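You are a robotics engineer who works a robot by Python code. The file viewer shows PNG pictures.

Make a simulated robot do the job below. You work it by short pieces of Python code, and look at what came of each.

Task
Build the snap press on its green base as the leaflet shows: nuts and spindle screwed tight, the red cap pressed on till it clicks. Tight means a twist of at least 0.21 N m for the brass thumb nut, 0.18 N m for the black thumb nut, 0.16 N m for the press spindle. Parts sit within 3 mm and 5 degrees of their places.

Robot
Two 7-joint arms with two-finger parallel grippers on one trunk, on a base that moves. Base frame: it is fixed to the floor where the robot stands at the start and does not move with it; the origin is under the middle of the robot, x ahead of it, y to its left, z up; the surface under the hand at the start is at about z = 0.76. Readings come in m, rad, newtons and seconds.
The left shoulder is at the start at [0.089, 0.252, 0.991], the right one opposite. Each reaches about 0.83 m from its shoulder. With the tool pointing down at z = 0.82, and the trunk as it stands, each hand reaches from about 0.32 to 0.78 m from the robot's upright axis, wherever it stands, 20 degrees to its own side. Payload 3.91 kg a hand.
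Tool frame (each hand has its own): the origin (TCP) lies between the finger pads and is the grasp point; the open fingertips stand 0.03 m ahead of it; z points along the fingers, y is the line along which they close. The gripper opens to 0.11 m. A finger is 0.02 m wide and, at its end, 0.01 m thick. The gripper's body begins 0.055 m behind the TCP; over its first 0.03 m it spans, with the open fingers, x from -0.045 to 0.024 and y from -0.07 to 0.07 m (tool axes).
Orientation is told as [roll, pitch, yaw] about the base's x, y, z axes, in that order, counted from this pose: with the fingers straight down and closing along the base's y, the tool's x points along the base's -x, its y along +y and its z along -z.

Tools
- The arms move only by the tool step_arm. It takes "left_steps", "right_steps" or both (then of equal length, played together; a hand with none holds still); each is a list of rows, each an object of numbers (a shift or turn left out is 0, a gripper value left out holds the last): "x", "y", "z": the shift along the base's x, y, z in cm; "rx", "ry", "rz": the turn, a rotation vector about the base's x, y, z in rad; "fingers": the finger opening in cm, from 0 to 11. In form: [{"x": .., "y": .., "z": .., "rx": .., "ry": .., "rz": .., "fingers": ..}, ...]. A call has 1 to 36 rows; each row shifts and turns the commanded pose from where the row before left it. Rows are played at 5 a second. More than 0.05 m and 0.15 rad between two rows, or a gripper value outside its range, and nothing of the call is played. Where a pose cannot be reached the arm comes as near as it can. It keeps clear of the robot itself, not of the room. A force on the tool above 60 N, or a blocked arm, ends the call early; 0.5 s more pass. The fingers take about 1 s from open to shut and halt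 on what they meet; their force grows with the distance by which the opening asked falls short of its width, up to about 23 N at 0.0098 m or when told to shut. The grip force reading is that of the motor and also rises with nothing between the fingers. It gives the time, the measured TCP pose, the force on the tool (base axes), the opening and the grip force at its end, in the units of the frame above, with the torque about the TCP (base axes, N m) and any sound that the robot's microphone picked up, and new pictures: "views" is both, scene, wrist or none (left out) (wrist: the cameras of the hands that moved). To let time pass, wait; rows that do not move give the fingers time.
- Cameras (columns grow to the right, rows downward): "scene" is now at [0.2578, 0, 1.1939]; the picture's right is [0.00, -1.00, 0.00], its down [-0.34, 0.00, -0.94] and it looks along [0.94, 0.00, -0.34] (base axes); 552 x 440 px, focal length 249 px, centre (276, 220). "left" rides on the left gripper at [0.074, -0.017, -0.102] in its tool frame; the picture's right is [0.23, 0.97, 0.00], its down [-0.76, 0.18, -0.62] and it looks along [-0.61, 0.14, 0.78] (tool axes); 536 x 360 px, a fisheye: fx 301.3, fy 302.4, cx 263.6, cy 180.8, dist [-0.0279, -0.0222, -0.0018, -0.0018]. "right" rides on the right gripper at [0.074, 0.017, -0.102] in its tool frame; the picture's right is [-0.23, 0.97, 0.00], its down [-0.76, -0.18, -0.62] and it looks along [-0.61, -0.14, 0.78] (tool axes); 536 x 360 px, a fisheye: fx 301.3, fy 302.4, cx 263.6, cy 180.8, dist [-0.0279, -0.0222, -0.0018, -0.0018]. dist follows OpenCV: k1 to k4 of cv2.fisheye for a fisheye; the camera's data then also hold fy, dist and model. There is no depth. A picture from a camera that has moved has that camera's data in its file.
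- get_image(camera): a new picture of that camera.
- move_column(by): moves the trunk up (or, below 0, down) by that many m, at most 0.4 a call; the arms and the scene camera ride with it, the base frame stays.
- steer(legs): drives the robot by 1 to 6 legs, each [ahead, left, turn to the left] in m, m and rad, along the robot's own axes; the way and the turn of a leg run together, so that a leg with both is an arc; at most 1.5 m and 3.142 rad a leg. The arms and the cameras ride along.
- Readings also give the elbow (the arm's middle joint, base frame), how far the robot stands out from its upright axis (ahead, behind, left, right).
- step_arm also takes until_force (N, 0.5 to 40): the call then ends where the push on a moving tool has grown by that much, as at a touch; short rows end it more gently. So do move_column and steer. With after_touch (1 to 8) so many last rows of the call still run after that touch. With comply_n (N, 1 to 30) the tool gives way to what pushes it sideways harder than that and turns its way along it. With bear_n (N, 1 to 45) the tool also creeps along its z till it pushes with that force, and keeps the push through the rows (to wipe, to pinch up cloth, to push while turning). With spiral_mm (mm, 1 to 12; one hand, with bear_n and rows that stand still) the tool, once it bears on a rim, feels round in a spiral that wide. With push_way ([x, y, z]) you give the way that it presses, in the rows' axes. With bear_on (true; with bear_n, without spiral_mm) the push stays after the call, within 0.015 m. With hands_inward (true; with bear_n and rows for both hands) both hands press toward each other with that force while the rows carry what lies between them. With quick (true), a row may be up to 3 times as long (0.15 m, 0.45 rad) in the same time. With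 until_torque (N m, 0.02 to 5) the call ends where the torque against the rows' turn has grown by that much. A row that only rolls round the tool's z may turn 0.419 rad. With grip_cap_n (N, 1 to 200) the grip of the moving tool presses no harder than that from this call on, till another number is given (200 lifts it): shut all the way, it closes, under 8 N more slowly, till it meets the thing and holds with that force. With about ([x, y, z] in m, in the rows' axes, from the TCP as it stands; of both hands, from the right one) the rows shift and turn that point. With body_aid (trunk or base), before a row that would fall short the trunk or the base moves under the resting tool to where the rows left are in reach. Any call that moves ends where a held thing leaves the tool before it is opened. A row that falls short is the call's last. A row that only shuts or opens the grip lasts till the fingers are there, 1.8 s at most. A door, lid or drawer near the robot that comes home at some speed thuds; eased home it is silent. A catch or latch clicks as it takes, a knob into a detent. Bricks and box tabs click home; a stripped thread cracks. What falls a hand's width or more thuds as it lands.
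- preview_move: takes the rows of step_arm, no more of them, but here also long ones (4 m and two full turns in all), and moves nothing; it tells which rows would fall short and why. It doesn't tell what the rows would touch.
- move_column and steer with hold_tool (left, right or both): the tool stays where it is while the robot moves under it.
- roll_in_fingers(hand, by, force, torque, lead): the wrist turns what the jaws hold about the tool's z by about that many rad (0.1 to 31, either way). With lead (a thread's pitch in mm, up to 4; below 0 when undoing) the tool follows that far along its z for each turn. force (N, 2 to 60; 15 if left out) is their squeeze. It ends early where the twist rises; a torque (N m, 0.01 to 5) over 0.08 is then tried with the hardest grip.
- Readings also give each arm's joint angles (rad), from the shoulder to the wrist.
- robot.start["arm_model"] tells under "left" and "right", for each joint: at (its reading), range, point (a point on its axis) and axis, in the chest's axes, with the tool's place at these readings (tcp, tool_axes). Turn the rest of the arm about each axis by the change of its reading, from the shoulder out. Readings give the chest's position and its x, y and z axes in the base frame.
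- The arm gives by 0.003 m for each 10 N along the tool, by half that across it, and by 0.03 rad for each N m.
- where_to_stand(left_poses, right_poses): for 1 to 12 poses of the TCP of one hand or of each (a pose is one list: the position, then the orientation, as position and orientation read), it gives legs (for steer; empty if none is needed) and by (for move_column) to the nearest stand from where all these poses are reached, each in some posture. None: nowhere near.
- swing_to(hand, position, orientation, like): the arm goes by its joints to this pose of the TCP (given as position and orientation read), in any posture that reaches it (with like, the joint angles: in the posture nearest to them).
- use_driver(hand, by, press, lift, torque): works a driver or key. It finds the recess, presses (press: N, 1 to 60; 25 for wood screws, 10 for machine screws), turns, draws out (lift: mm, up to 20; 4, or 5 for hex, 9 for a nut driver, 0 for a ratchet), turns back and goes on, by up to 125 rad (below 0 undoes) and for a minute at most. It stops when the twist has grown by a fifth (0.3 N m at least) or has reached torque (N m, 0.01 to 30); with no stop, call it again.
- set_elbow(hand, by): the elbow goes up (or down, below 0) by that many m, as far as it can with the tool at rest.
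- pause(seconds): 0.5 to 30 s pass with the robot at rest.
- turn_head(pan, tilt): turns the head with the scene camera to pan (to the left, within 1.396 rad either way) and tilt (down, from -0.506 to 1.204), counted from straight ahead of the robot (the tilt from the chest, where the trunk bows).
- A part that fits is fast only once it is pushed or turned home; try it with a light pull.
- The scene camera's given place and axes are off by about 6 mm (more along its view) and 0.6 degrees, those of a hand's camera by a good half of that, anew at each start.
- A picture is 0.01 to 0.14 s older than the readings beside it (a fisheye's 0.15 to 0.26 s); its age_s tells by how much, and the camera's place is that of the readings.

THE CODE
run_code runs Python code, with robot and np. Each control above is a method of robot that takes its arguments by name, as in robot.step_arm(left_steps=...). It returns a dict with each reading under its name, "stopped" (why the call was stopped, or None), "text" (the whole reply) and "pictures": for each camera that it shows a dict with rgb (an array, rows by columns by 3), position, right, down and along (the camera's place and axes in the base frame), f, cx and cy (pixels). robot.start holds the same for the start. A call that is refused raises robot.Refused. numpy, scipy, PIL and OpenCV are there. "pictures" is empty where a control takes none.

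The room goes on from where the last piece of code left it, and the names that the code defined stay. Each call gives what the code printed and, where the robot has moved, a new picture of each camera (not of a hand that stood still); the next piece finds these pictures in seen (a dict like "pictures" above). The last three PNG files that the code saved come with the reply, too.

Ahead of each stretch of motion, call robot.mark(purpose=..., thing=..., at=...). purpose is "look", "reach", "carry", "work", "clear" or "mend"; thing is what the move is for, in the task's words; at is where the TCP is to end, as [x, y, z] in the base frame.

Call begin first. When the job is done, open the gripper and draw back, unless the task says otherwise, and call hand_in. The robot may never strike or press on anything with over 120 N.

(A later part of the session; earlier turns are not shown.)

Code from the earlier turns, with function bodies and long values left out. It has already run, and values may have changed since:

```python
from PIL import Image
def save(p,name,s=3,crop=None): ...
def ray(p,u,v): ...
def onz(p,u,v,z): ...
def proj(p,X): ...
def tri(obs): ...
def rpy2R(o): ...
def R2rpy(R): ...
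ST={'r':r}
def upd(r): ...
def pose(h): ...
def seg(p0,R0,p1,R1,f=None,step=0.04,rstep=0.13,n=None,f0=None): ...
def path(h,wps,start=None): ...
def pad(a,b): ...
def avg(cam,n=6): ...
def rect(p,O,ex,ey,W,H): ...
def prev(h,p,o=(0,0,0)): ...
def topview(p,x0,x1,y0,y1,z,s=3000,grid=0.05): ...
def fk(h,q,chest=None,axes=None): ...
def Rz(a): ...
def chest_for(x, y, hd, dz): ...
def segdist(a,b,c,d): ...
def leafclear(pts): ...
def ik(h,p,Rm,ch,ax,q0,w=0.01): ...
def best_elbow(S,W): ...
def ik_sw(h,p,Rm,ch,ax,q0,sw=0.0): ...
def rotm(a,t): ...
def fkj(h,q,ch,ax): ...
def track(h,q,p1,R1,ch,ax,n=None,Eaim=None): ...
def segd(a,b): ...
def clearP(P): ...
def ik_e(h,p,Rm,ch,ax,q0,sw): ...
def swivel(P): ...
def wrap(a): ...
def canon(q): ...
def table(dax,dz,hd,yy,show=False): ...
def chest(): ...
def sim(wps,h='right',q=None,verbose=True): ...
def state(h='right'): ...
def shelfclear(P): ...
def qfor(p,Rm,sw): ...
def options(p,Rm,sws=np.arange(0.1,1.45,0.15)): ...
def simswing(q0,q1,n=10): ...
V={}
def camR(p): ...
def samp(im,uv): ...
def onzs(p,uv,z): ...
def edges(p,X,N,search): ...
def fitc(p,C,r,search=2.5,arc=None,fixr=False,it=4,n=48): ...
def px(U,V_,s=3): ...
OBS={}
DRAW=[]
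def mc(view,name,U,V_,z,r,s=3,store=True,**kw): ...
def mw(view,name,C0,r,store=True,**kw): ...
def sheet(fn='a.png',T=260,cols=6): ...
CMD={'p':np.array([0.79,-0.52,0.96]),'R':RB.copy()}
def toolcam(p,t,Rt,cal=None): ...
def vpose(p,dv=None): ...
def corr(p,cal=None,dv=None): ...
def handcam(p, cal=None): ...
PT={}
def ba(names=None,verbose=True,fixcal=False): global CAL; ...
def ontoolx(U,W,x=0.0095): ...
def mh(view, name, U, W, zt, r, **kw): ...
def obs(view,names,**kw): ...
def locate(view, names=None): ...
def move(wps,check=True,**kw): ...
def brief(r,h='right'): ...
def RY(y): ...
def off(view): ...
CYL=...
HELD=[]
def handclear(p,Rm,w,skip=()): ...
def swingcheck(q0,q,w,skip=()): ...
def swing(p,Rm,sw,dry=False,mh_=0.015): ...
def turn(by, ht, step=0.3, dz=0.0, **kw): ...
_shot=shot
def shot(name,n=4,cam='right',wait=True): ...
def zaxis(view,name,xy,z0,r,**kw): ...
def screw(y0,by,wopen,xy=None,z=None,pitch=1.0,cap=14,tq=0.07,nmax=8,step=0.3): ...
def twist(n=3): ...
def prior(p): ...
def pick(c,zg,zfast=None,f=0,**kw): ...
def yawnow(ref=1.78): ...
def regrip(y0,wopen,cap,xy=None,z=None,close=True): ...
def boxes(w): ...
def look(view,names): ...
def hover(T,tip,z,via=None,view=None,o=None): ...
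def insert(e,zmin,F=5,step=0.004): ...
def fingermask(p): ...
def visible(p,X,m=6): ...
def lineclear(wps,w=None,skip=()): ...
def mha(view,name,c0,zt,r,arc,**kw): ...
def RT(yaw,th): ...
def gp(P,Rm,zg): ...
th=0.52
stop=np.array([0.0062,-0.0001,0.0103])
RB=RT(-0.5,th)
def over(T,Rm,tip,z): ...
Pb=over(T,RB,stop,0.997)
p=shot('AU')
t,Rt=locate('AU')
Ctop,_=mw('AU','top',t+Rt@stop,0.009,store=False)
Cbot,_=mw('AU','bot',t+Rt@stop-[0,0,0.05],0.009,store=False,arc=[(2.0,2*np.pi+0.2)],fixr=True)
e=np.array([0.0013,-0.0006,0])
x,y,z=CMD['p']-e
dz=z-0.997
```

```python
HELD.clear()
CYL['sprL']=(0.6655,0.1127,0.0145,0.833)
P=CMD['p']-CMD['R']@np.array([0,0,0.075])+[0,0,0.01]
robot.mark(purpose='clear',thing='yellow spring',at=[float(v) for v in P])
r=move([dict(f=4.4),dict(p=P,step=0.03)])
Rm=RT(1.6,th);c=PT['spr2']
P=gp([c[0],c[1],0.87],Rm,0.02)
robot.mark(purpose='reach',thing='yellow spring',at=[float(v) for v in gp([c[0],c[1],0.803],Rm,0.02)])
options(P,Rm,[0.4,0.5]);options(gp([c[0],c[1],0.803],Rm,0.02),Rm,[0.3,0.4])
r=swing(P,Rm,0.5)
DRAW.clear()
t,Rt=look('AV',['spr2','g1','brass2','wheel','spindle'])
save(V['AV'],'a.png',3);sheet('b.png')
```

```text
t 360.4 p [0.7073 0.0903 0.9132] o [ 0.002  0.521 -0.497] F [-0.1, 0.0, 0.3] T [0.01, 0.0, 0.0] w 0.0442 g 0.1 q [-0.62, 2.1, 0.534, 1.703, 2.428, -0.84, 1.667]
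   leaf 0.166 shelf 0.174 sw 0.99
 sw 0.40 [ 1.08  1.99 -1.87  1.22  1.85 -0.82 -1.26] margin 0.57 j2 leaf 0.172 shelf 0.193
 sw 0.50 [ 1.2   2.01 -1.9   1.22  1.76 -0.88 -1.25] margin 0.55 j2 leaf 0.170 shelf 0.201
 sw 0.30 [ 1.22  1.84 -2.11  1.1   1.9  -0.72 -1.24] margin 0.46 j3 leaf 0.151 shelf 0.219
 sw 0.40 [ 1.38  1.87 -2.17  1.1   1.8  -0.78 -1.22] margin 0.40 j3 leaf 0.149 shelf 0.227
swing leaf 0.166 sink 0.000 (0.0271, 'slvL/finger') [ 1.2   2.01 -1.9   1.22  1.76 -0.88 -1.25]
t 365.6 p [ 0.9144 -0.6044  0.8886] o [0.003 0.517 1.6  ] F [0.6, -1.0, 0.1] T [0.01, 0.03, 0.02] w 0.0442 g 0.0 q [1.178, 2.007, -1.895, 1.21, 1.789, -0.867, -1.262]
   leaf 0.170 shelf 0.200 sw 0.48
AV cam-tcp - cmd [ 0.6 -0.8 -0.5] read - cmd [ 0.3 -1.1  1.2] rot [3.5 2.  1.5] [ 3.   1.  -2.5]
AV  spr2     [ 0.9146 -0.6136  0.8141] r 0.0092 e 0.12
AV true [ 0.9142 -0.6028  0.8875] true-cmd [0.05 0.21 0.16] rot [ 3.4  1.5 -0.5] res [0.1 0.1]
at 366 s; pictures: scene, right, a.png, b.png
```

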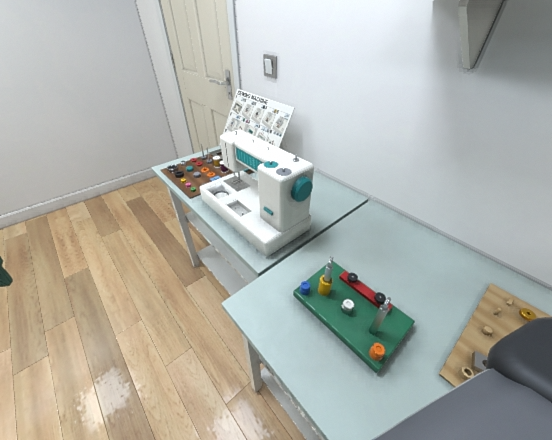

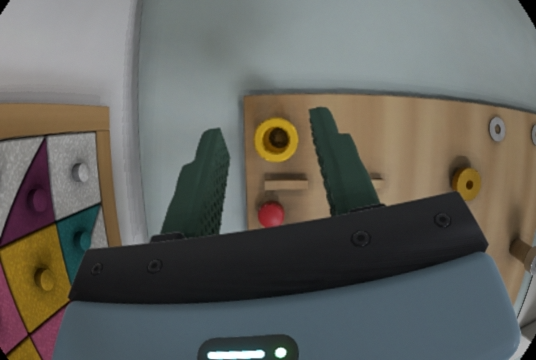

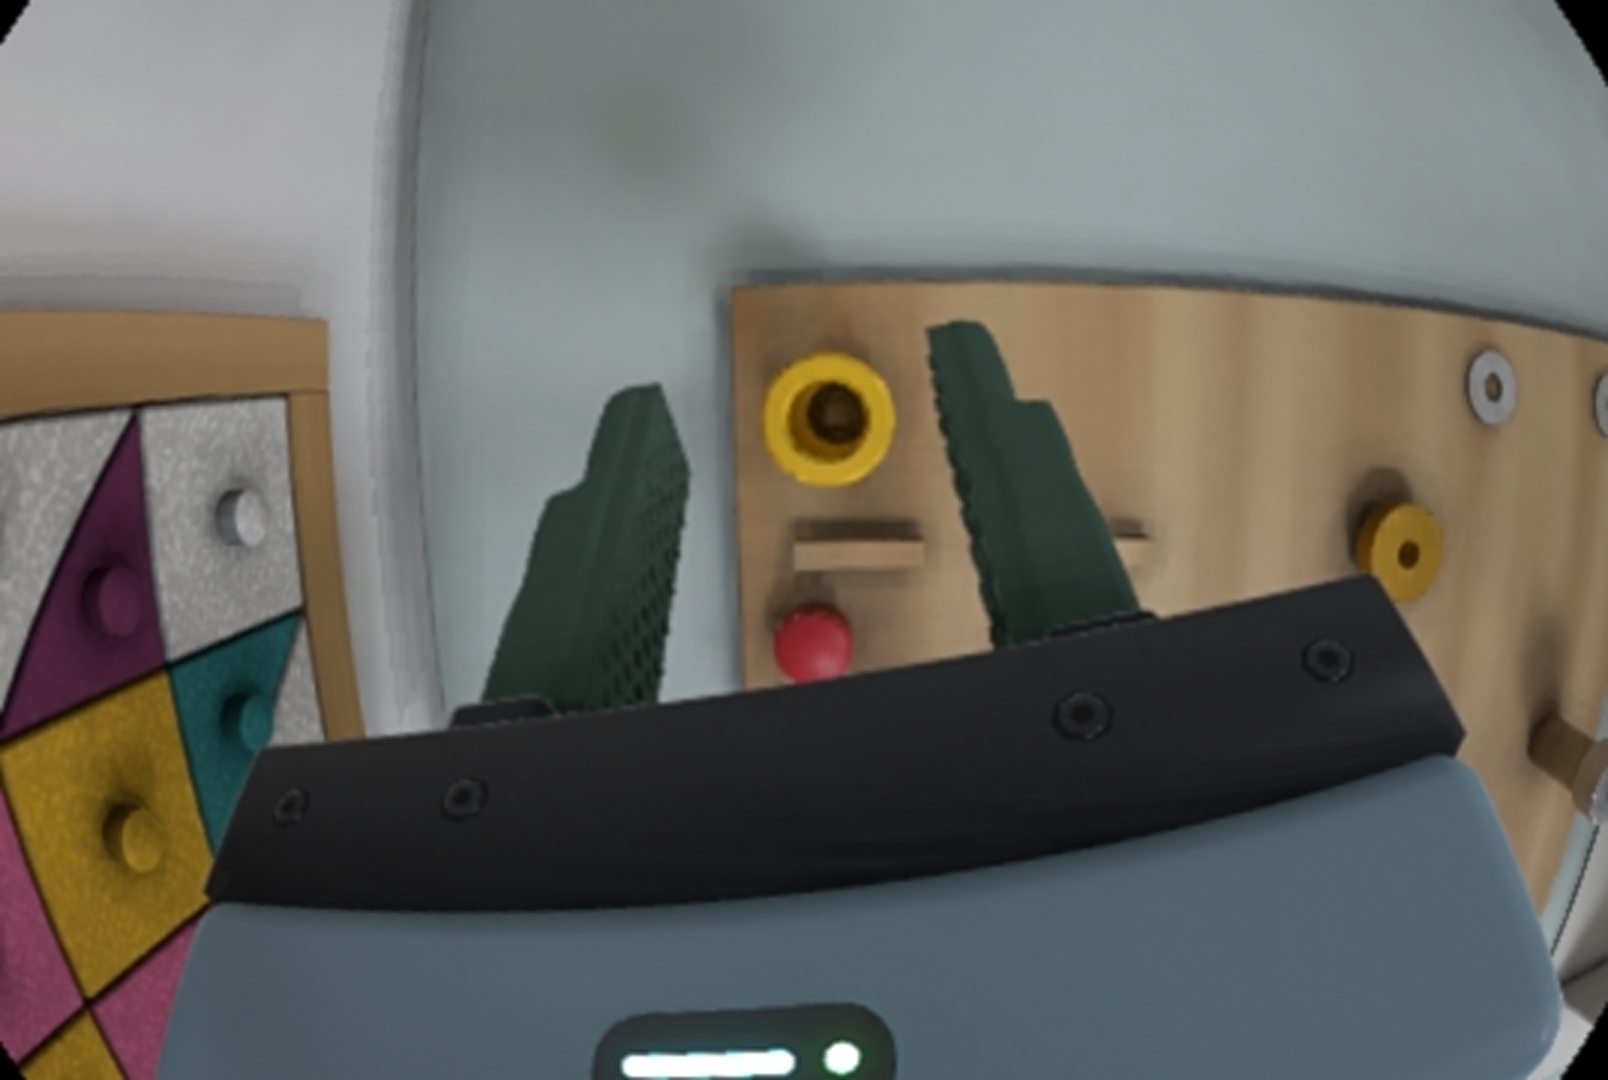

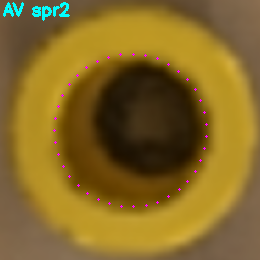

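```python
pc=corr(V['AV']);print('wall',onz(pc,140,60,0.752),onz(pc,145,200,0.752))
DRAW.clear()
mc('AV','washer1',1492,387,0.7665,0.012)
mc('AV','cap',814,645,0.778,0.0097,arc=[(2.2,2*np.pi+0.9)],store=False)
c=PT['spr2']-off('AV');Rm=CMD['R']
G=gp([c[0],c[1],0.803],Rm,0.02)
r=pick(G,G[2],zfast=G[2]+0.022)
CYL.pop('spr2')
T=PT['postR'];RB=RT(-0.2,th)
robot.mark(purpose='carry',thing='yellow spring',at=[float(v) for v in over(T,RB,stop,0.833)])
x,y,z=CMD['p']
assert 0.026<r['right_width']<0.03
r=move([dict(p=[x,y,z+0.012],step=0.007),dict(p=[x,y,0.93],step=0.03)])
HELD.append(('spring',(-0.032,-0.015,0.003),(0.019,0.015,0.061)))
Pb=over(T,RB,stop,0.997)
swing(Pb,RB,1.05,dry=True)
q,_=qfor(Pb,RB,1.05);simswing(ST['r']['right_joint angles'],q,10)
sheet('b.png')
```

```text
wall [ 1.0373 -0.7158  0.752 ] [ 1.0577 -0.5763  0.752 ]
AV  washer1  [ 0.6965 -0.5962  0.7665] r 0.0118 e 0.09
AV  cap      [ 0.9313 -0.5518  0.778 ] r 0.0107 e 0.19
t 367.0 p [ 0.9142 -0.6023  0.8428] o [0.001 0.517 1.598] F [-0.2, 0.6, 0.1] T [0.03, -0.02, 0.03] w 0.0442 g 0.0 q [1.223, 1.899, -2.037, 1.136, 1.843, -0.78, -1.246]
   leaf 0.157 shelf 0.215 sw 0.38
t 368.3 p [ 0.9146 -0.6035  0.8194] o [0.003 0.517 1.6  ] F [-0.7, -0.3, -0.5] T [0.01, -0.01, -0.03] w 0.0442 g 0.1 q [1.25, 1.838, -2.126, 1.091, 1.895, -0.731, -1.251]
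   leaf 0.150 shelf 0.222 sw 0.31
t 368.9 p [ 0.9146 -0.6038  0.8197] o [-0.003  0.521  1.601] F [0.4, 0.0, 0.6] T [0.02, 0.0, -0.01] w 0.029 g 23.6 q [1.243, 1.84, -2.121, 1.096, 1.885, -0.728, -1.239]
   leaf 0.151 shelf 0.221 sw 0.31
t 370.7 p [ 0.9131 -0.6024  0.9291] o [-0.001  0.521  1.601] F [0.0, 0.9, -1.2] T [-0.01, 0.02, -0.01] w 0.029 g 22.9 q [1.161, 2.096, -1.791, 1.265, 1.751, -0.951, -1.278]
   leaf 0.180 shelf 0.185 sw 0.56
swing leaf 0.180 sink 0.000 (0.0178, 'postR/spring') [ 0.2   2.01 -0.08  2.09  2.41 -1.06  1.52]
   [ 0.912 -0.603  0.928] tilt 0.52 leaf 0.180 shelf 0.185 [ 0.66 -0.47  1.27]
   [ 0.93 -0.53  0.93] tilt 0.41 leaf 0.182 shelf 0.174 [ 0.67 -0.45  1.28]
   [ 0.938 -0.455  0.932] tilt 0.31 leaf 0.183 shelf 0.164 [ 0.67 -0.44  1.28]
   [ 0.935 -0.38   0.936] tilt 0.20 leaf 0.185 shelf 0.158 [ 0.68 -0.43  1.29]
   [ 0.92  -0.307  0.94 ] tilt 0.10 leaf 0.185 shelf 0.153 [ 0.69 -0.41  1.3 ]
   [ 0.895 -0.238  0.946] tilt 0.05 leaf 0.186 shelf 0.152 [ 0.7 -0.4  1.3]
   [ 0.859 -0.176  0.954] tilt 0.12 leaf 0.186 shelf 0.152 [ 0.7  -0.38  1.3 ]
   [ 0.816 -0.123  0.963] tilt 0.22 leaf 0.186 shelf 0.152 [ 0.71 -0.37  1.3 ]
   [ 0.766 -0.08   0.974] tilt 0.32 leaf 0.185 shelf 0.151 [ 0.72 -0.35  1.3 ]
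   [ 0.712 -0.048  0.987] tilt 0.42 leaf 0.185 shelf 0.148 [ 0.72 -0.34  1.3 ]
   [ 0.656 -0.028  1.003] tilt 0.52 leaf 0.184 shelf 0.147 [ 0.73 -0.33  1.3 ]
at 371 s; pictures: scene, right, b.png
```

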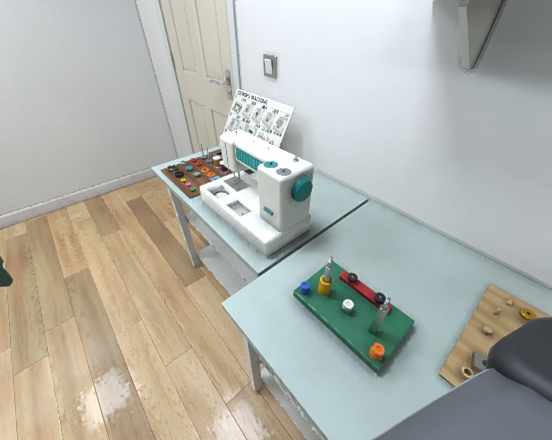

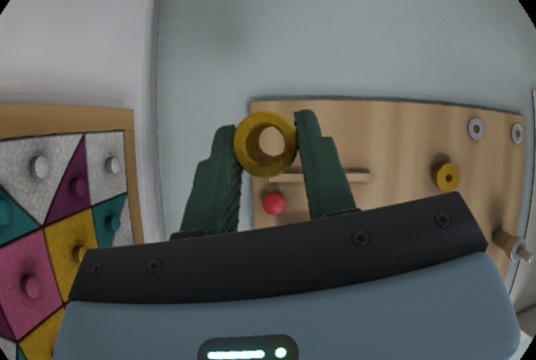

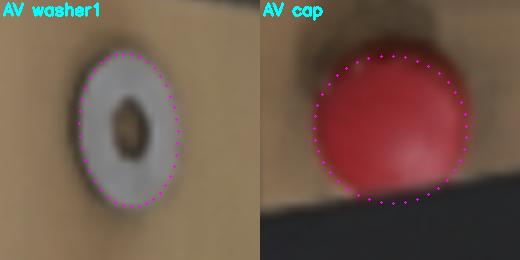

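```python
p=_shot('AW',4,'right')
r=swing(Pb,RB,1.05)
p=shot('AX');save(p,'a.png',3)
print(proj(corr(p),[PT['postL'],[*PT['postR'][:2],0.883],PT['postR'],PT['studL'],PT['studR']])*3+1)
save(p,'b.png',12,crop=(230,105,305,185))
```

```text
AW cam-tcp - cmd [-1.  -1.8 -1.6] read - cmd [-1.   0.8 -0.9] rot [-2.  -1.6 -0.1] [-1.  -0.9  1.5]
swing leaf 0.180 sink 0.000 (0.0178, 'postR/spring') [ 0.2   2.01 -0.08  2.09  2.41 -1.06  1.52]
t 375.8 p [ 0.6554 -0.0273  1.0023] o [ 0.     0.518 -0.2  ] F [0.0, 0.0, 0.3] T [0.02, 0.0, -0.02] w 0.029 g 23.5 q [0.215, 1.99, -0.073, 2.1, 2.386, -1.072, 1.543]
   leaf 0.182 shelf 0.149 sw 1.07
AX cam-tcp - cmd [ 1.9 -1.2 -1.9] read - cmd [-0.6  0.4 -0.5] rot [ 1.1 -2.2  0.8] [0. 0. 2.]
[[1351.7051  301.6396]
 [ 839.1384  414.4835]
 [ 830.6132  418.402 ]
 [1184.4845  537.3019]
 [ 980.527   589.3177]]
at 376 s; pictures: scene, right, a.png, b.png
```

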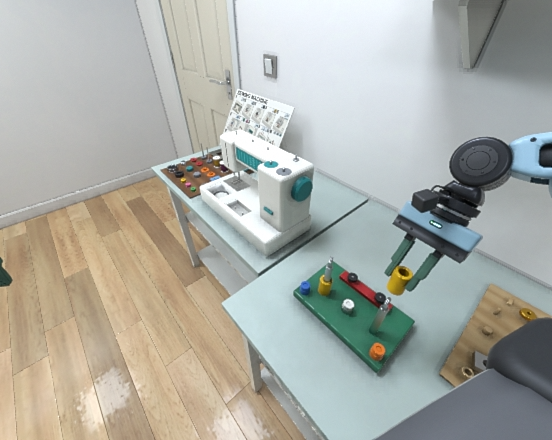

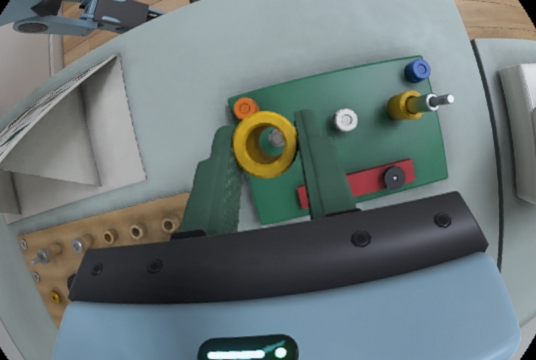

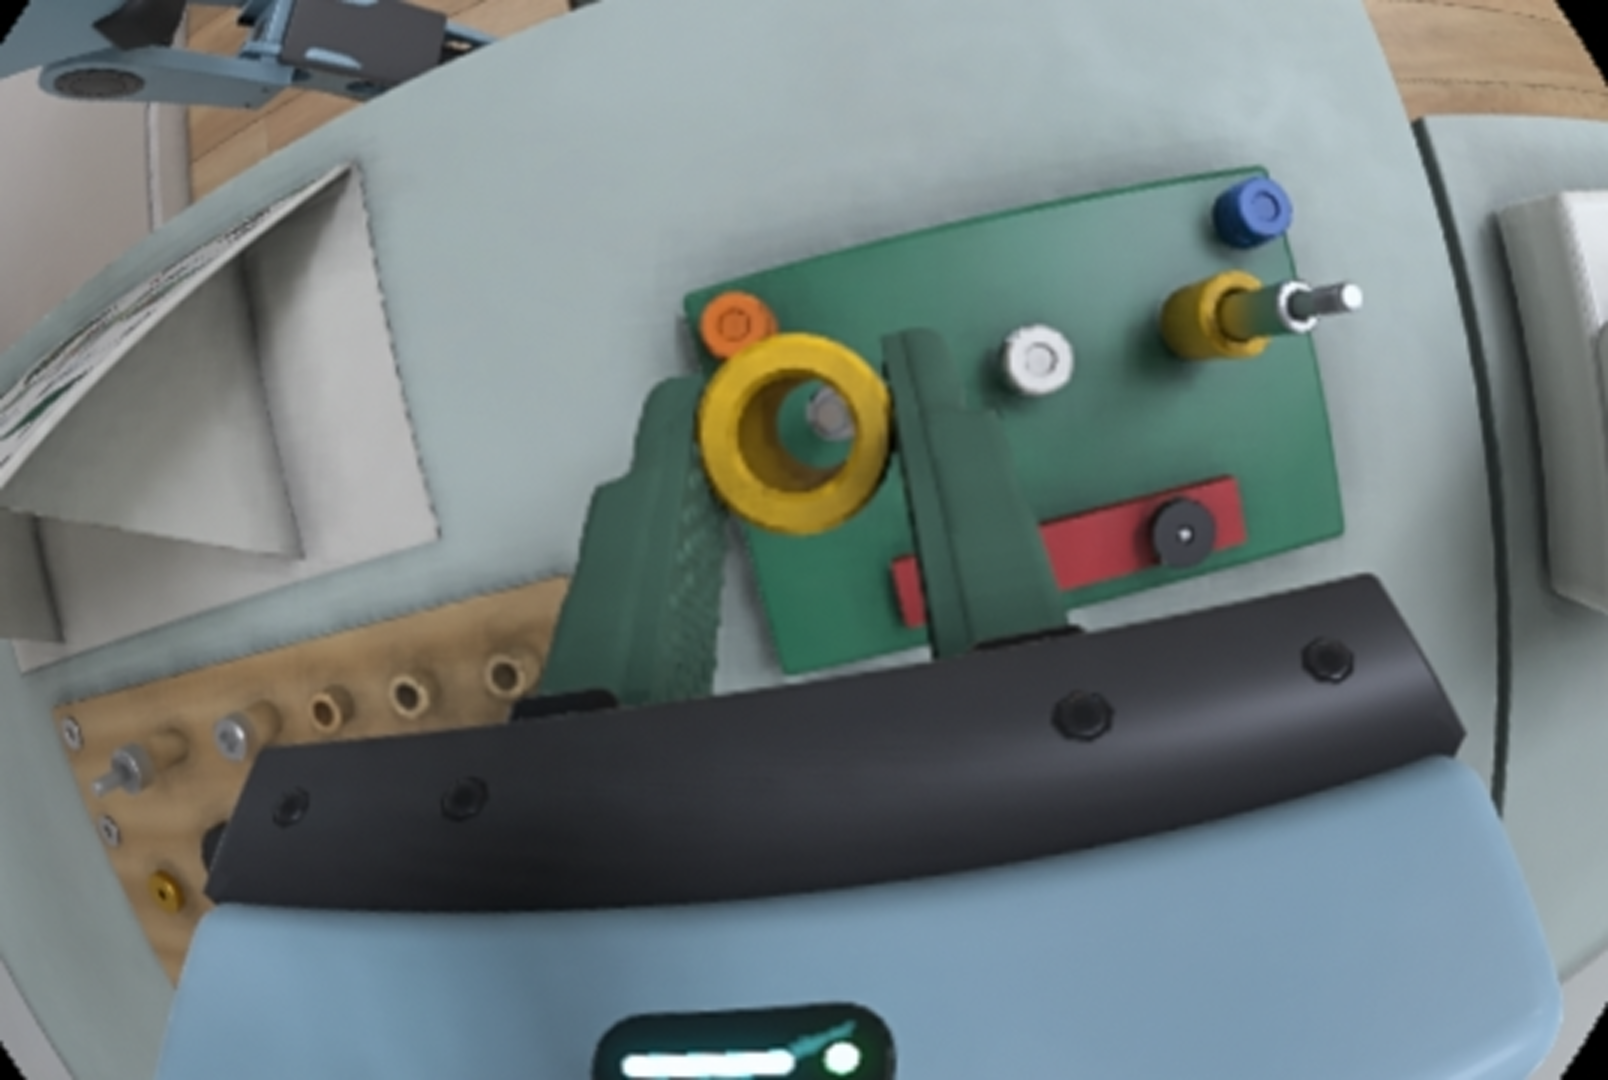

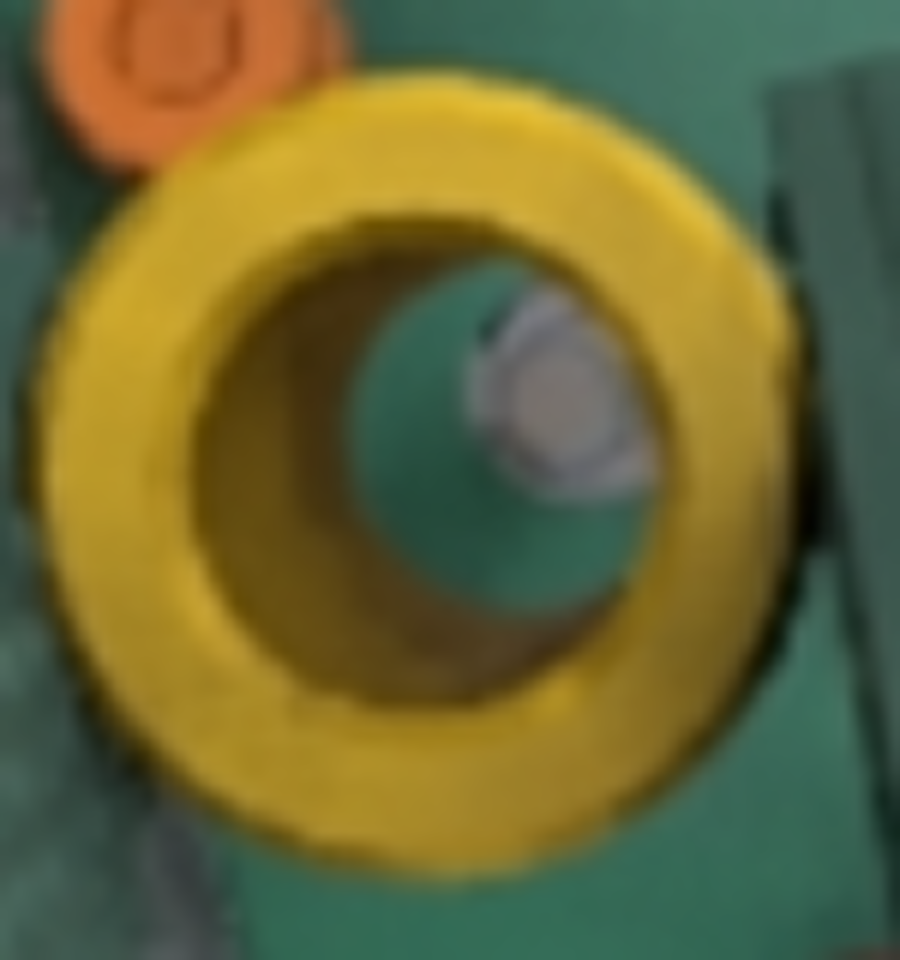

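```python
DRAW.clear()
mc('AX','postR',829,415,0.9178,0.0038,search=1.2)
mc('AX','postL',1351,297,0.9178,0.0032,search=1.2)
mc('AX','studL',1185,534,0.8099,0.002,search=1.2)
t,Rt=locate('AX')
DRAW.clear()
mw('AX','postR',PT['postR'],0.0038,search=1.2,store=False)
Cs,_=mw('AX','slv',[*PT['postR'][:2],0.883],0.008,search=1.5,store=False,arc=[(3.4,2*np.pi+0.3)],fixr=True)
Ctop,_=mw('AX','top',t+Rt@stop,0.009,store=False)
Cbot,_=mw('AX','bot',t+Rt@stop-[0,0,0.05],0.009,store=False,arc=[(2.6,2*np.pi+0.4)],fixr=True)
print(Ctop-PT['postR'],Cbot-PT['postR'],Cs-PT['postR'])
sheet('b.png')
```

```text
AX  postR    [ 0.6441 -0.0254  0.9178] r 0.0043 e 0.20
AX  postL    [0.6642 0.1133 0.9178] r 0.0031 e 0.10
AX  studL    [0.7332 0.0733 0.8099] r 0.0018 e 0.11
AX true [ 0.6582 -0.0283  1.0021] true-cmd [ 1.82 -0.52 -0.78] rot [ 0.2 -1.1  1.9] res [ 0.2  0.6 -0.1 -0.2 -0.1 -0.1]
AX  postR    [ 0.6453 -0.0264  0.9178] r 0.0048 e 0.21
AX  slv      [ 0.6463 -0.0241  0.883 ] r 0.0080 e 0.40
AX  top      [ 0.6475 -0.0262  0.9962] r 0.0088 e 0.04
AX  bot      [ 0.6476 -0.0264  0.9462] r 0.0090 e 0.06
[ 0.0014 -0.0004  0.0784] [ 0.0016 -0.0006  0.0284] [ 0.0003  0.0017 -0.0348]
at 376 s; pictures: b.png
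```

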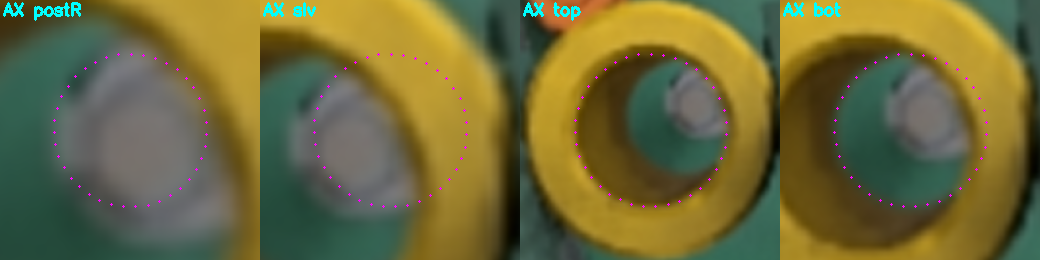

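```python
OBS['postR'].pop('AX')
e=np.array([0.0013,-0.0005,0])
x,y,z=CMD['p']-e;dz=z-0.997
print(lineclear([dict(p=[x,y,0.832+dz])],skip=('postR','slvR')))
r=move([dict(p=[x,y,0.942+dz],step=0.015),dict(p=[x,y,0.924+dz],step=0.004),dict(p=[x,y,0.842+dz],step=0.02),dict(p=[x,y,0.828+dz],step=0.004)],until_force=4.5)
print('spring top',CMD['p'][2]-dz)
```

```text
(0.0793, 'slvL/body')
t 384.3 p [ 0.6566 -0.0272  0.839 ] o [ 0.     0.52  -0.198] F [0.6, -0.8, 0.5] T [0.02, -0.01, 0.0] w 0.029 g 23.1 q [-0.539, 1.979, 0.223, 1.965, 2.272, -0.712, 1.396] stopped in row 18 (right hand): the force on the tool changed by as much as was asked; the commanded pose now lies on the row's line, as far along as the tool got
   leaf 0.160 shelf 0.181 sw 0.87
spring top 0.8331421193039513
at 384 s; pictures: scene, right
```

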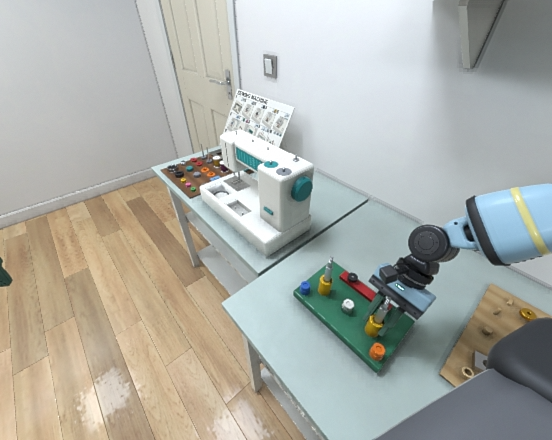

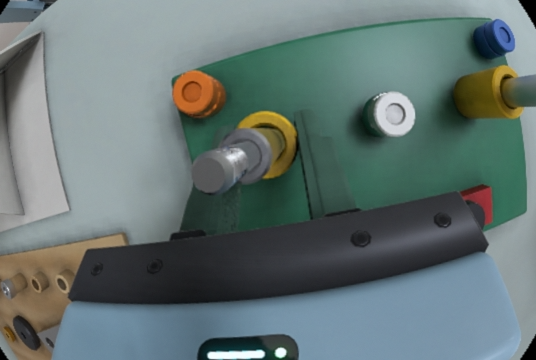

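```python
HELD.clear()
CYL['sprR']=(0.6461,-0.0258,0.0145,0.833)
P=CMD['p']-CMD['R']@np.array([0,0,0.085])+[0,0,0.02]
robot.mark(purpose='clear',thing='yellow spring',at=[float(v) for v in P])
r=move([dict(f=4.4),dict(p=P,step=0.03,f=5.4)])
p=shot('AY');save(p,'a.png',3)
Image.fromarray(topview(corr(V['AP']),0.64,0.86,-0.42,-0.18,0.779,s=4000)).save('b.png')
```

```text
t 386.0 p [ 0.6956 -0.0354  0.9323] o [ 0.002  0.518 -0.198] F [0.8, 0.0, 0.0] T [0.02, 0.02, -0.02] w 0.0539 g 0.0 q [-0.01, 1.861, 0.0, 1.958, 2.262, -1.059, 1.44]
   leaf 0.166 shelf 0.169 sw 1.09
AY cam-tcp - cmd [-0.8 -0.2 -1.6] read - cmd [-1.   0.3 -0.6] rot [ 2.9 -1.4  0.2] [ 1.3 -2.3  1. ]
at 386 s; pictures: scene, right, a.png, b.png
```

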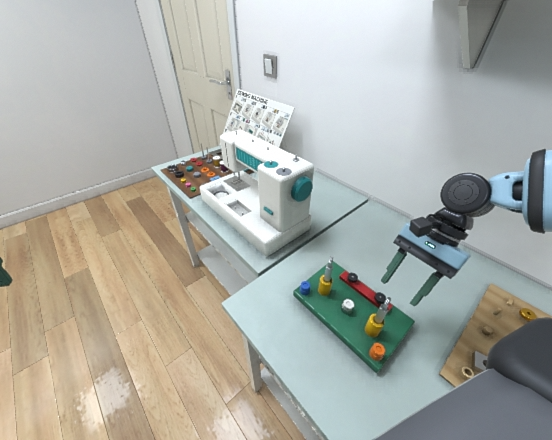

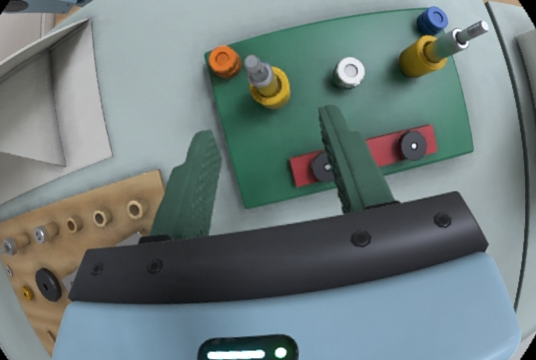

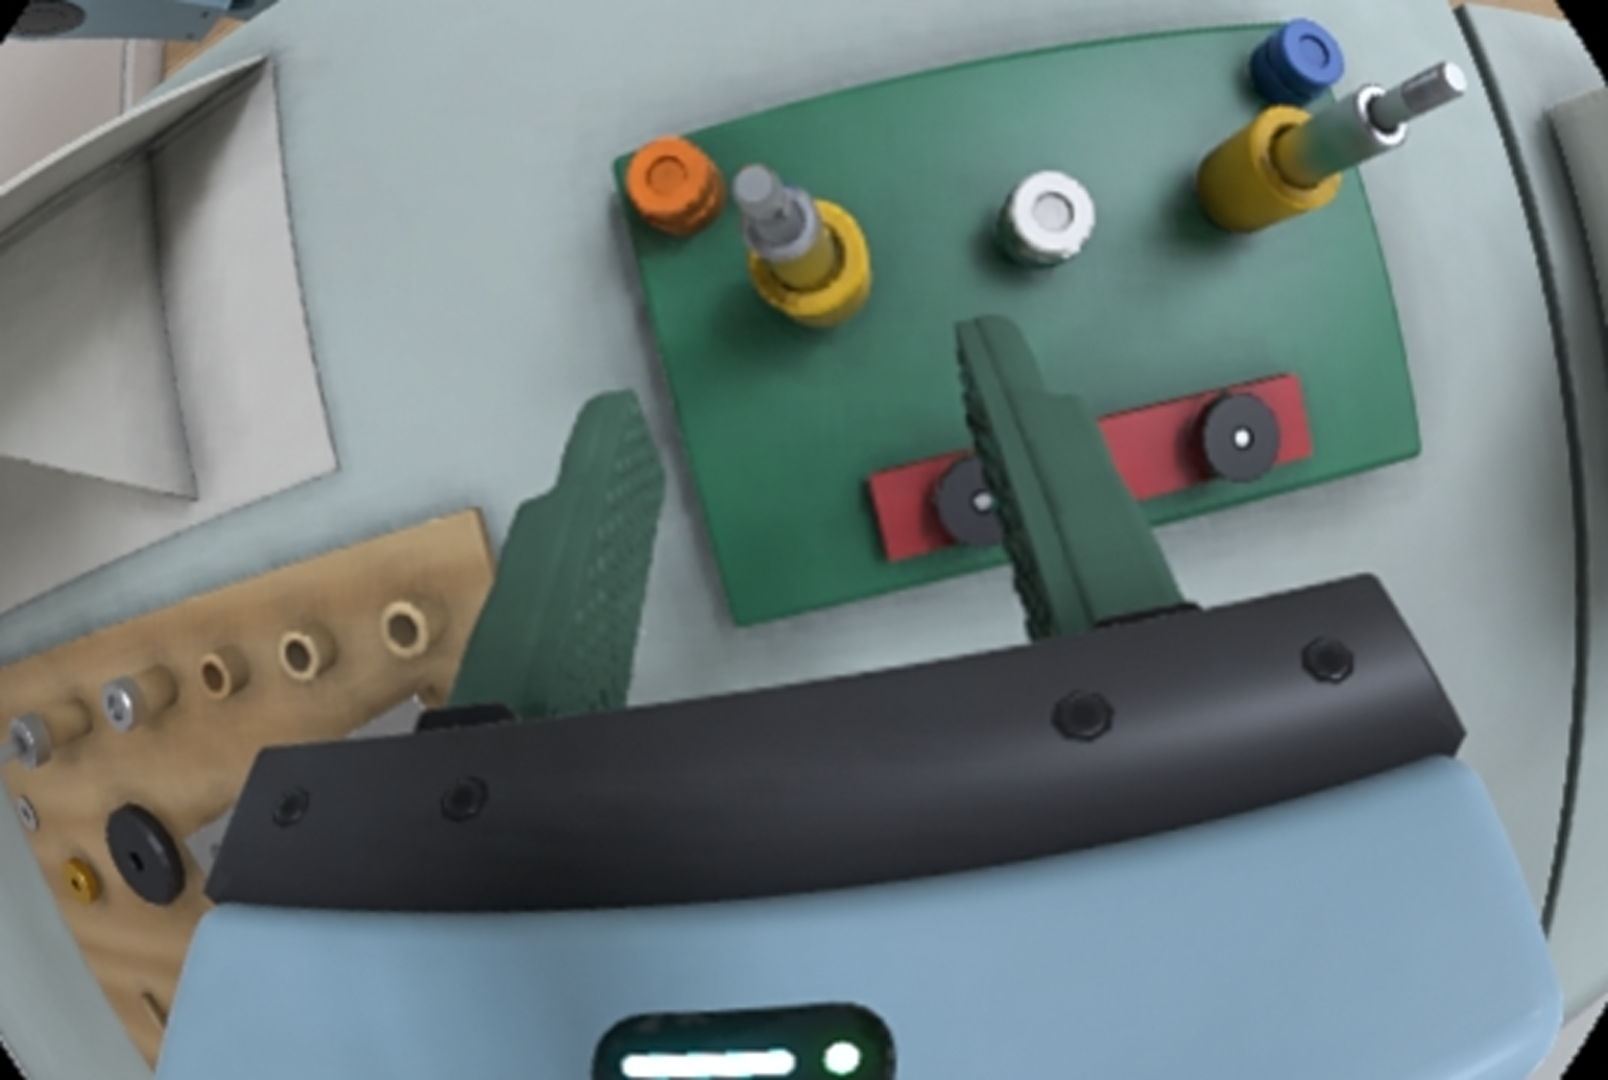

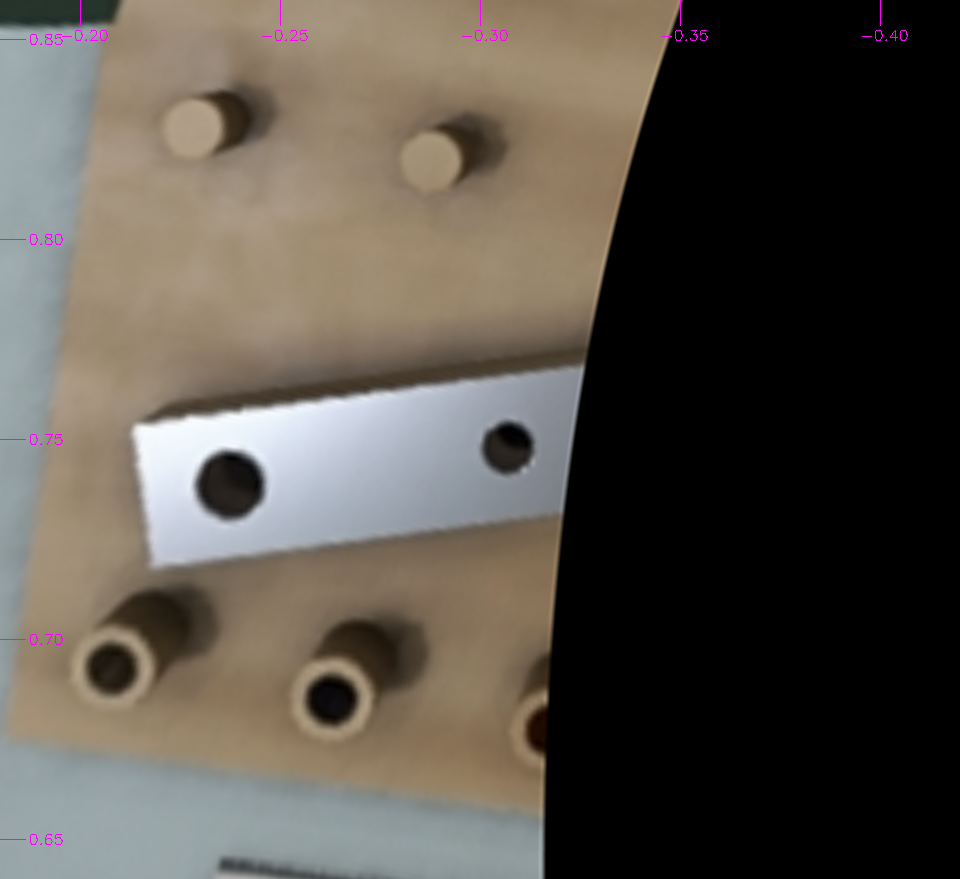

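```python
DRAW.clear()
mc('AY','postR',753,186,0.9178,0.0038,search=1.2,arc=[(1.2,5.0)],fixr=True)
mc('AY','postL',1454,80,0.9178,0.0032,search=1.2)
mc('AY','studL',1242,437,0.8099,0.002,search=1.2)
mc('AY','studR',984,500,0.8099,0.002,search=1.2)
t,Rt=locate('AY')
CsR,_=mw('AY','slvR',[*PT['postR'][:2],0.883],0.008,search=1.8,store=False,arc=[(-2.0,2.0)],fixr=True)
CsL,_=mw('AY','slvL',[*PT['postL'][:2],0.883],0.008,search=1.8,store=False,arc=[(2.6,2*np.pi+0.7)],fixr=True)
print(CsR-PT['postR'],CsL-PT['postL'])
c=PT['ram2'];d=PT['ram3']-PT['ram1'];yr=np.arctan2(d[1],d[0]);print(c,yr,np.linalg.norm(d[:2]))
robot.mark(purpose='reach',thing='grey ram bar',at=[float(c[0]),float(c[1]),0.796])
options([c[0],c[1],0.865],RY(yr),[0.4,0.5,0.6,0.7]);options([c[0],c[1],0.796],RY(yr),[0.3,0.4,0.5,0.6])
swing([c[0],c[1],0.865],RY(yr),0.55,dry=True)
sheet('b.png')
```

```text
AY  postR    [ 0.6461 -0.0247  0.9178] r 0.0038 e 0.06
AY  postL    [0.6647 0.1146 0.9178] r 0.0030 e 0.07
AY  studL    [0.7339 0.0742 0.8099] r 0.0021 e 0.03
AY  studR    [ 0.7228 -0.0052  0.8099] r 0.0021 e 0.10
AY true [ 0.6963 -0.0368  0.9322] true-cmd [-0.11 -1.15 -0.57] rot [ 1.4 -2.6 -0.5] res [-0.2 -0.6  0.3  0.4 -0.1  0.  -0.2  0.7]
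AY  slvR     [ 0.6455 -0.0262  0.883 ] r 0.0080 e 0.16
AY  slvL     [0.6651 0.1149 0.883 ] r 0.0080 e 0.77
[-0.0006 -0.0004 -0.0348] [-0.0004  0.0022 -0.0348]
[ 0.7483 -0.3074  0.7793] 1.7040398974029758 0.14037262269381573
 sw 0.40 [ 0.64  2.21 -1.38  2.21  1.67 -0.38 -0.58] margin 0.30 j4 leaf 0.177 shelf 0.177
 sw 0.50 [ 0.78  2.2  -1.44  2.21  1.62 -0.47 -0.57] margin 0.30 j4 leaf 0.177 shelf 0.184
 sw 0.60 [ 0.93  2.19 -1.51  2.21  1.57 -0.56 -0.56] margin 0.30 j4 leaf 0.176 shelf 0.193
 sw 0.70 [ 1.08  2.19 -1.58  2.21  1.54 -0.65 -0.56] margin 0.30 j4 leaf 0.175 shelf 0.204
 sw 0.30 [ 0.45  2.02 -1.32  2.1   1.31 -0.27 -0.22] margin 0.41 j4 leaf 0.172 shelf 0.160
 sw 0.40 [ 0.64  2.   -1.44  2.1   1.34 -0.36 -0.29] margin 0.41 j4 leaf 0.171 shelf 0.169
 sw 0.50 [ 0.84  1.99 -1.57  2.1   1.34 -0.44 -0.34] margin 0.41 j4 leaf 0.169 shelf 0.181
 sw 0.60 [ 1.05  2.   -1.7   2.1   1.34 -0.53 -0.39] margin 0.41 j4 leaf 0.167 shelf 0.194
swing leaf 0.166 sink 0.000 (0.0328, 'postR/finger') [ 0.85  2.19 -1.48  2.21  1.6  -0.52 -0.56]
at 386 s; pictures: b.png
```

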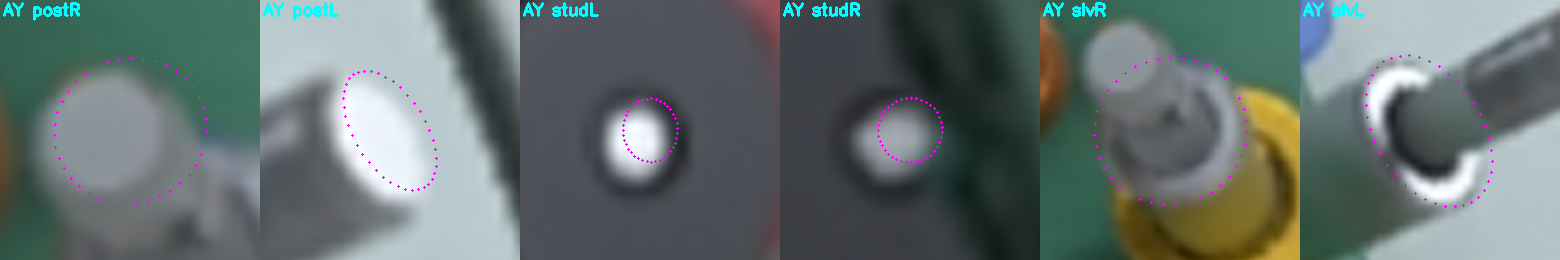

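```python
DRAW.clear()
CsL,_=mw('AY','slvL',[*PT['postL'][:2],0.883],0.007,search=1.2,store=False,arc=[(-0.6,0.9),(2.2,3.8)])
r=swing([c[0],c[1],0.865],RY(yr),0.55)
t,Rt=look('AZ',['ram1','ram2','ram3','peg3','peg4','g3','brass1'])
save(V['AZ'],'a.png',3);sheet('b.png')
```

```text
AY  slvL     [0.6653 0.1135 0.883 ] r 0.0071 e 0.04
swing leaf 0.166 sink 0.000 (0.0328, 'postR/finger') [ 0.85  2.19 -1.48  2.21  1.6  -0.52 -0.56]
t 389.9 p [ 0.7469 -0.308   0.8648] o [0.003 0.    1.704] F [0.1, -0.6, 0.0] T [0.0, -0.01, -0.02] w 0.0539 g 0.1 q [0.801, 2.196, -1.456, 2.21, 1.609, -0.482, -0.562]
   leaf 0.176 shelf 0.185 sw 0.51
AZ cam-tcp - cmd [-0.6 -0.8 -1.3] read - cmd [-1.4 -0.5 -0.1] rot [-1.1  2.1 -1.2] [-0.3  2.  -1. ]
AZ  ram2     [ 0.7479 -0.3072  0.7793] r 0.0065 e 0.07
AZ  ram3     [ 0.7387 -0.2385  0.78  ] r 0.0084 e 0.09
AZ  peg3     [ 0.8096 -0.3525  0.7749] r 0.0075 e 0.09
AZ  g3       [ 0.8968 -0.358   0.7821] r 0.0045 e 0.07
AZ  brass1   [ 0.938  -0.2964  0.7793] r 0.0040 e 0.10
AZ true [ 0.7482 -0.308   0.8652] true-cmd [-0.08 -0.62  0.19] rot [-0.4  2.3 -0.8] res [ 0.2  0.2 -0.1 -0.1 -0.4 -2.   0.1  0.7  0.3  0.1]
at 390 s; pictures: scene, right, a.png, b.png
```

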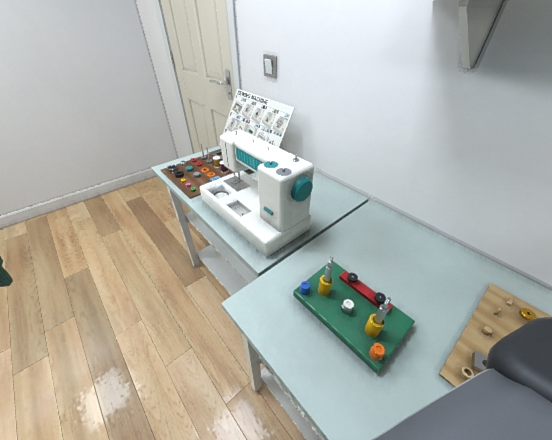

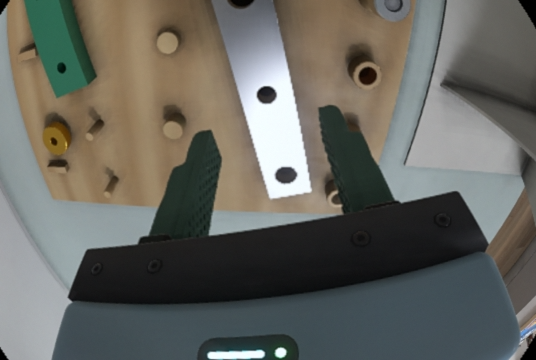

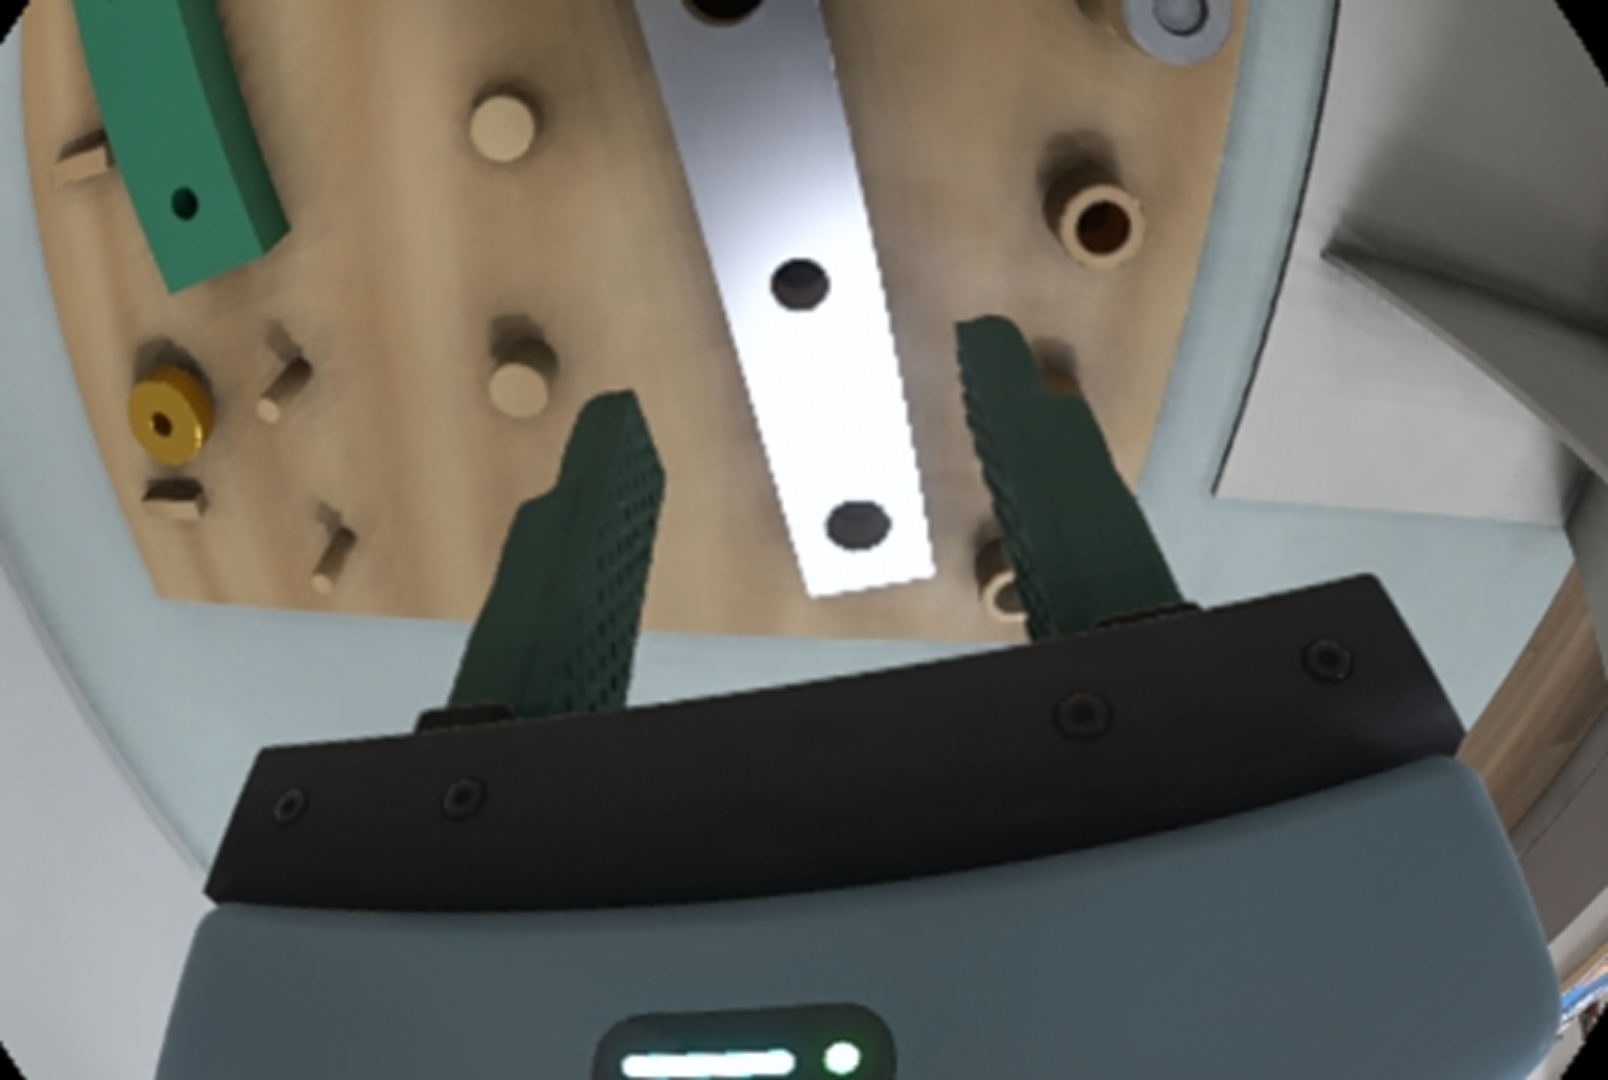

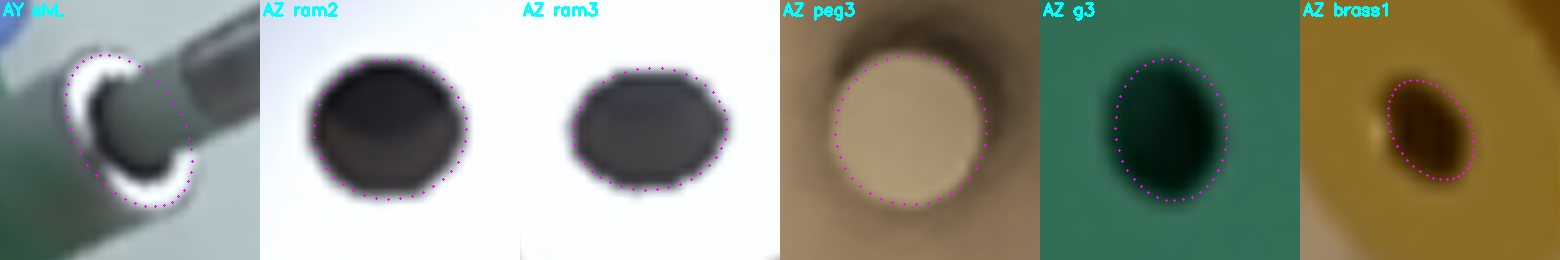

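```python
OBS['peg3'].pop('AZ');t,Rt=locate('AZ')
c=PT['ram2']-off('AZ')
r=pick(c,0.7965,zfast=0.82)
x,y,z=CMD['p']
M=(PT['postL']+PT['postR'])/2
robot.mark(purpose='carry',thing='grey ram bar',at=[float(M[0]),float(M[1]),0.866])
assert 0.033<r['right_width']<0.038
r=move([dict(p=[x,y,z+0.01],step=0.006),dict(p=[x+0.02,y,0.93],step=0.03)])
p=shot('BA');DRAW.clear()
Cm=mha('BA','ram2',(0,0),0.0172,0.0065,None)
save(p,'a.png',3);sheet('b.png')
```

```text
AZ true [ 0.7482 -0.3077  0.865 ] true-cmd [-0.12 -0.32 -0.  ] rot [-0.3  2.1 -1.1] res [-0.   0.  -0.2 -0.4  0.1  0.5  0.1 -0.1]
t 391.3 p [ 0.7472 -0.3067  0.82  ] o [ 0.002 -0.002  1.703] F [0.3, 0.5, 0.0] T [-0.02, 0.01, -0.01] w 0.0539 g 0.1 q [0.784, 2.063, -1.504, 2.145, 1.429, -0.435, -0.401]
   leaf 0.170 shelf 0.175 sw 0.48
t 393.2 p [ 0.7494 -0.308   0.7979] o [0.002 0.    1.703] F [-0.1, 0.6, -0.5] T [-0.02, -0.01, -0.02] w 0.0539 g 0.0 q [0.778, 2.0, -1.529, 2.105, 1.349, -0.415, -0.332] stopped in row 5 (right hand): the force on the tool changed by as much as was asked; the commanded pose now lies on the row's line, as far along as the tool got
   leaf 0.170 shelf 0.177 sw 0.47
Traceback (most recent call last):
  File "code116", line 3, in <module>
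    r=pick(c,0.7965,zfast=0.82)
  File "code63", line 6, in pick
    assert not r['stopped']
           ^^^^^^^^^^^^^^^^
AssertionError
at 393 s; pictures: scene, right
```

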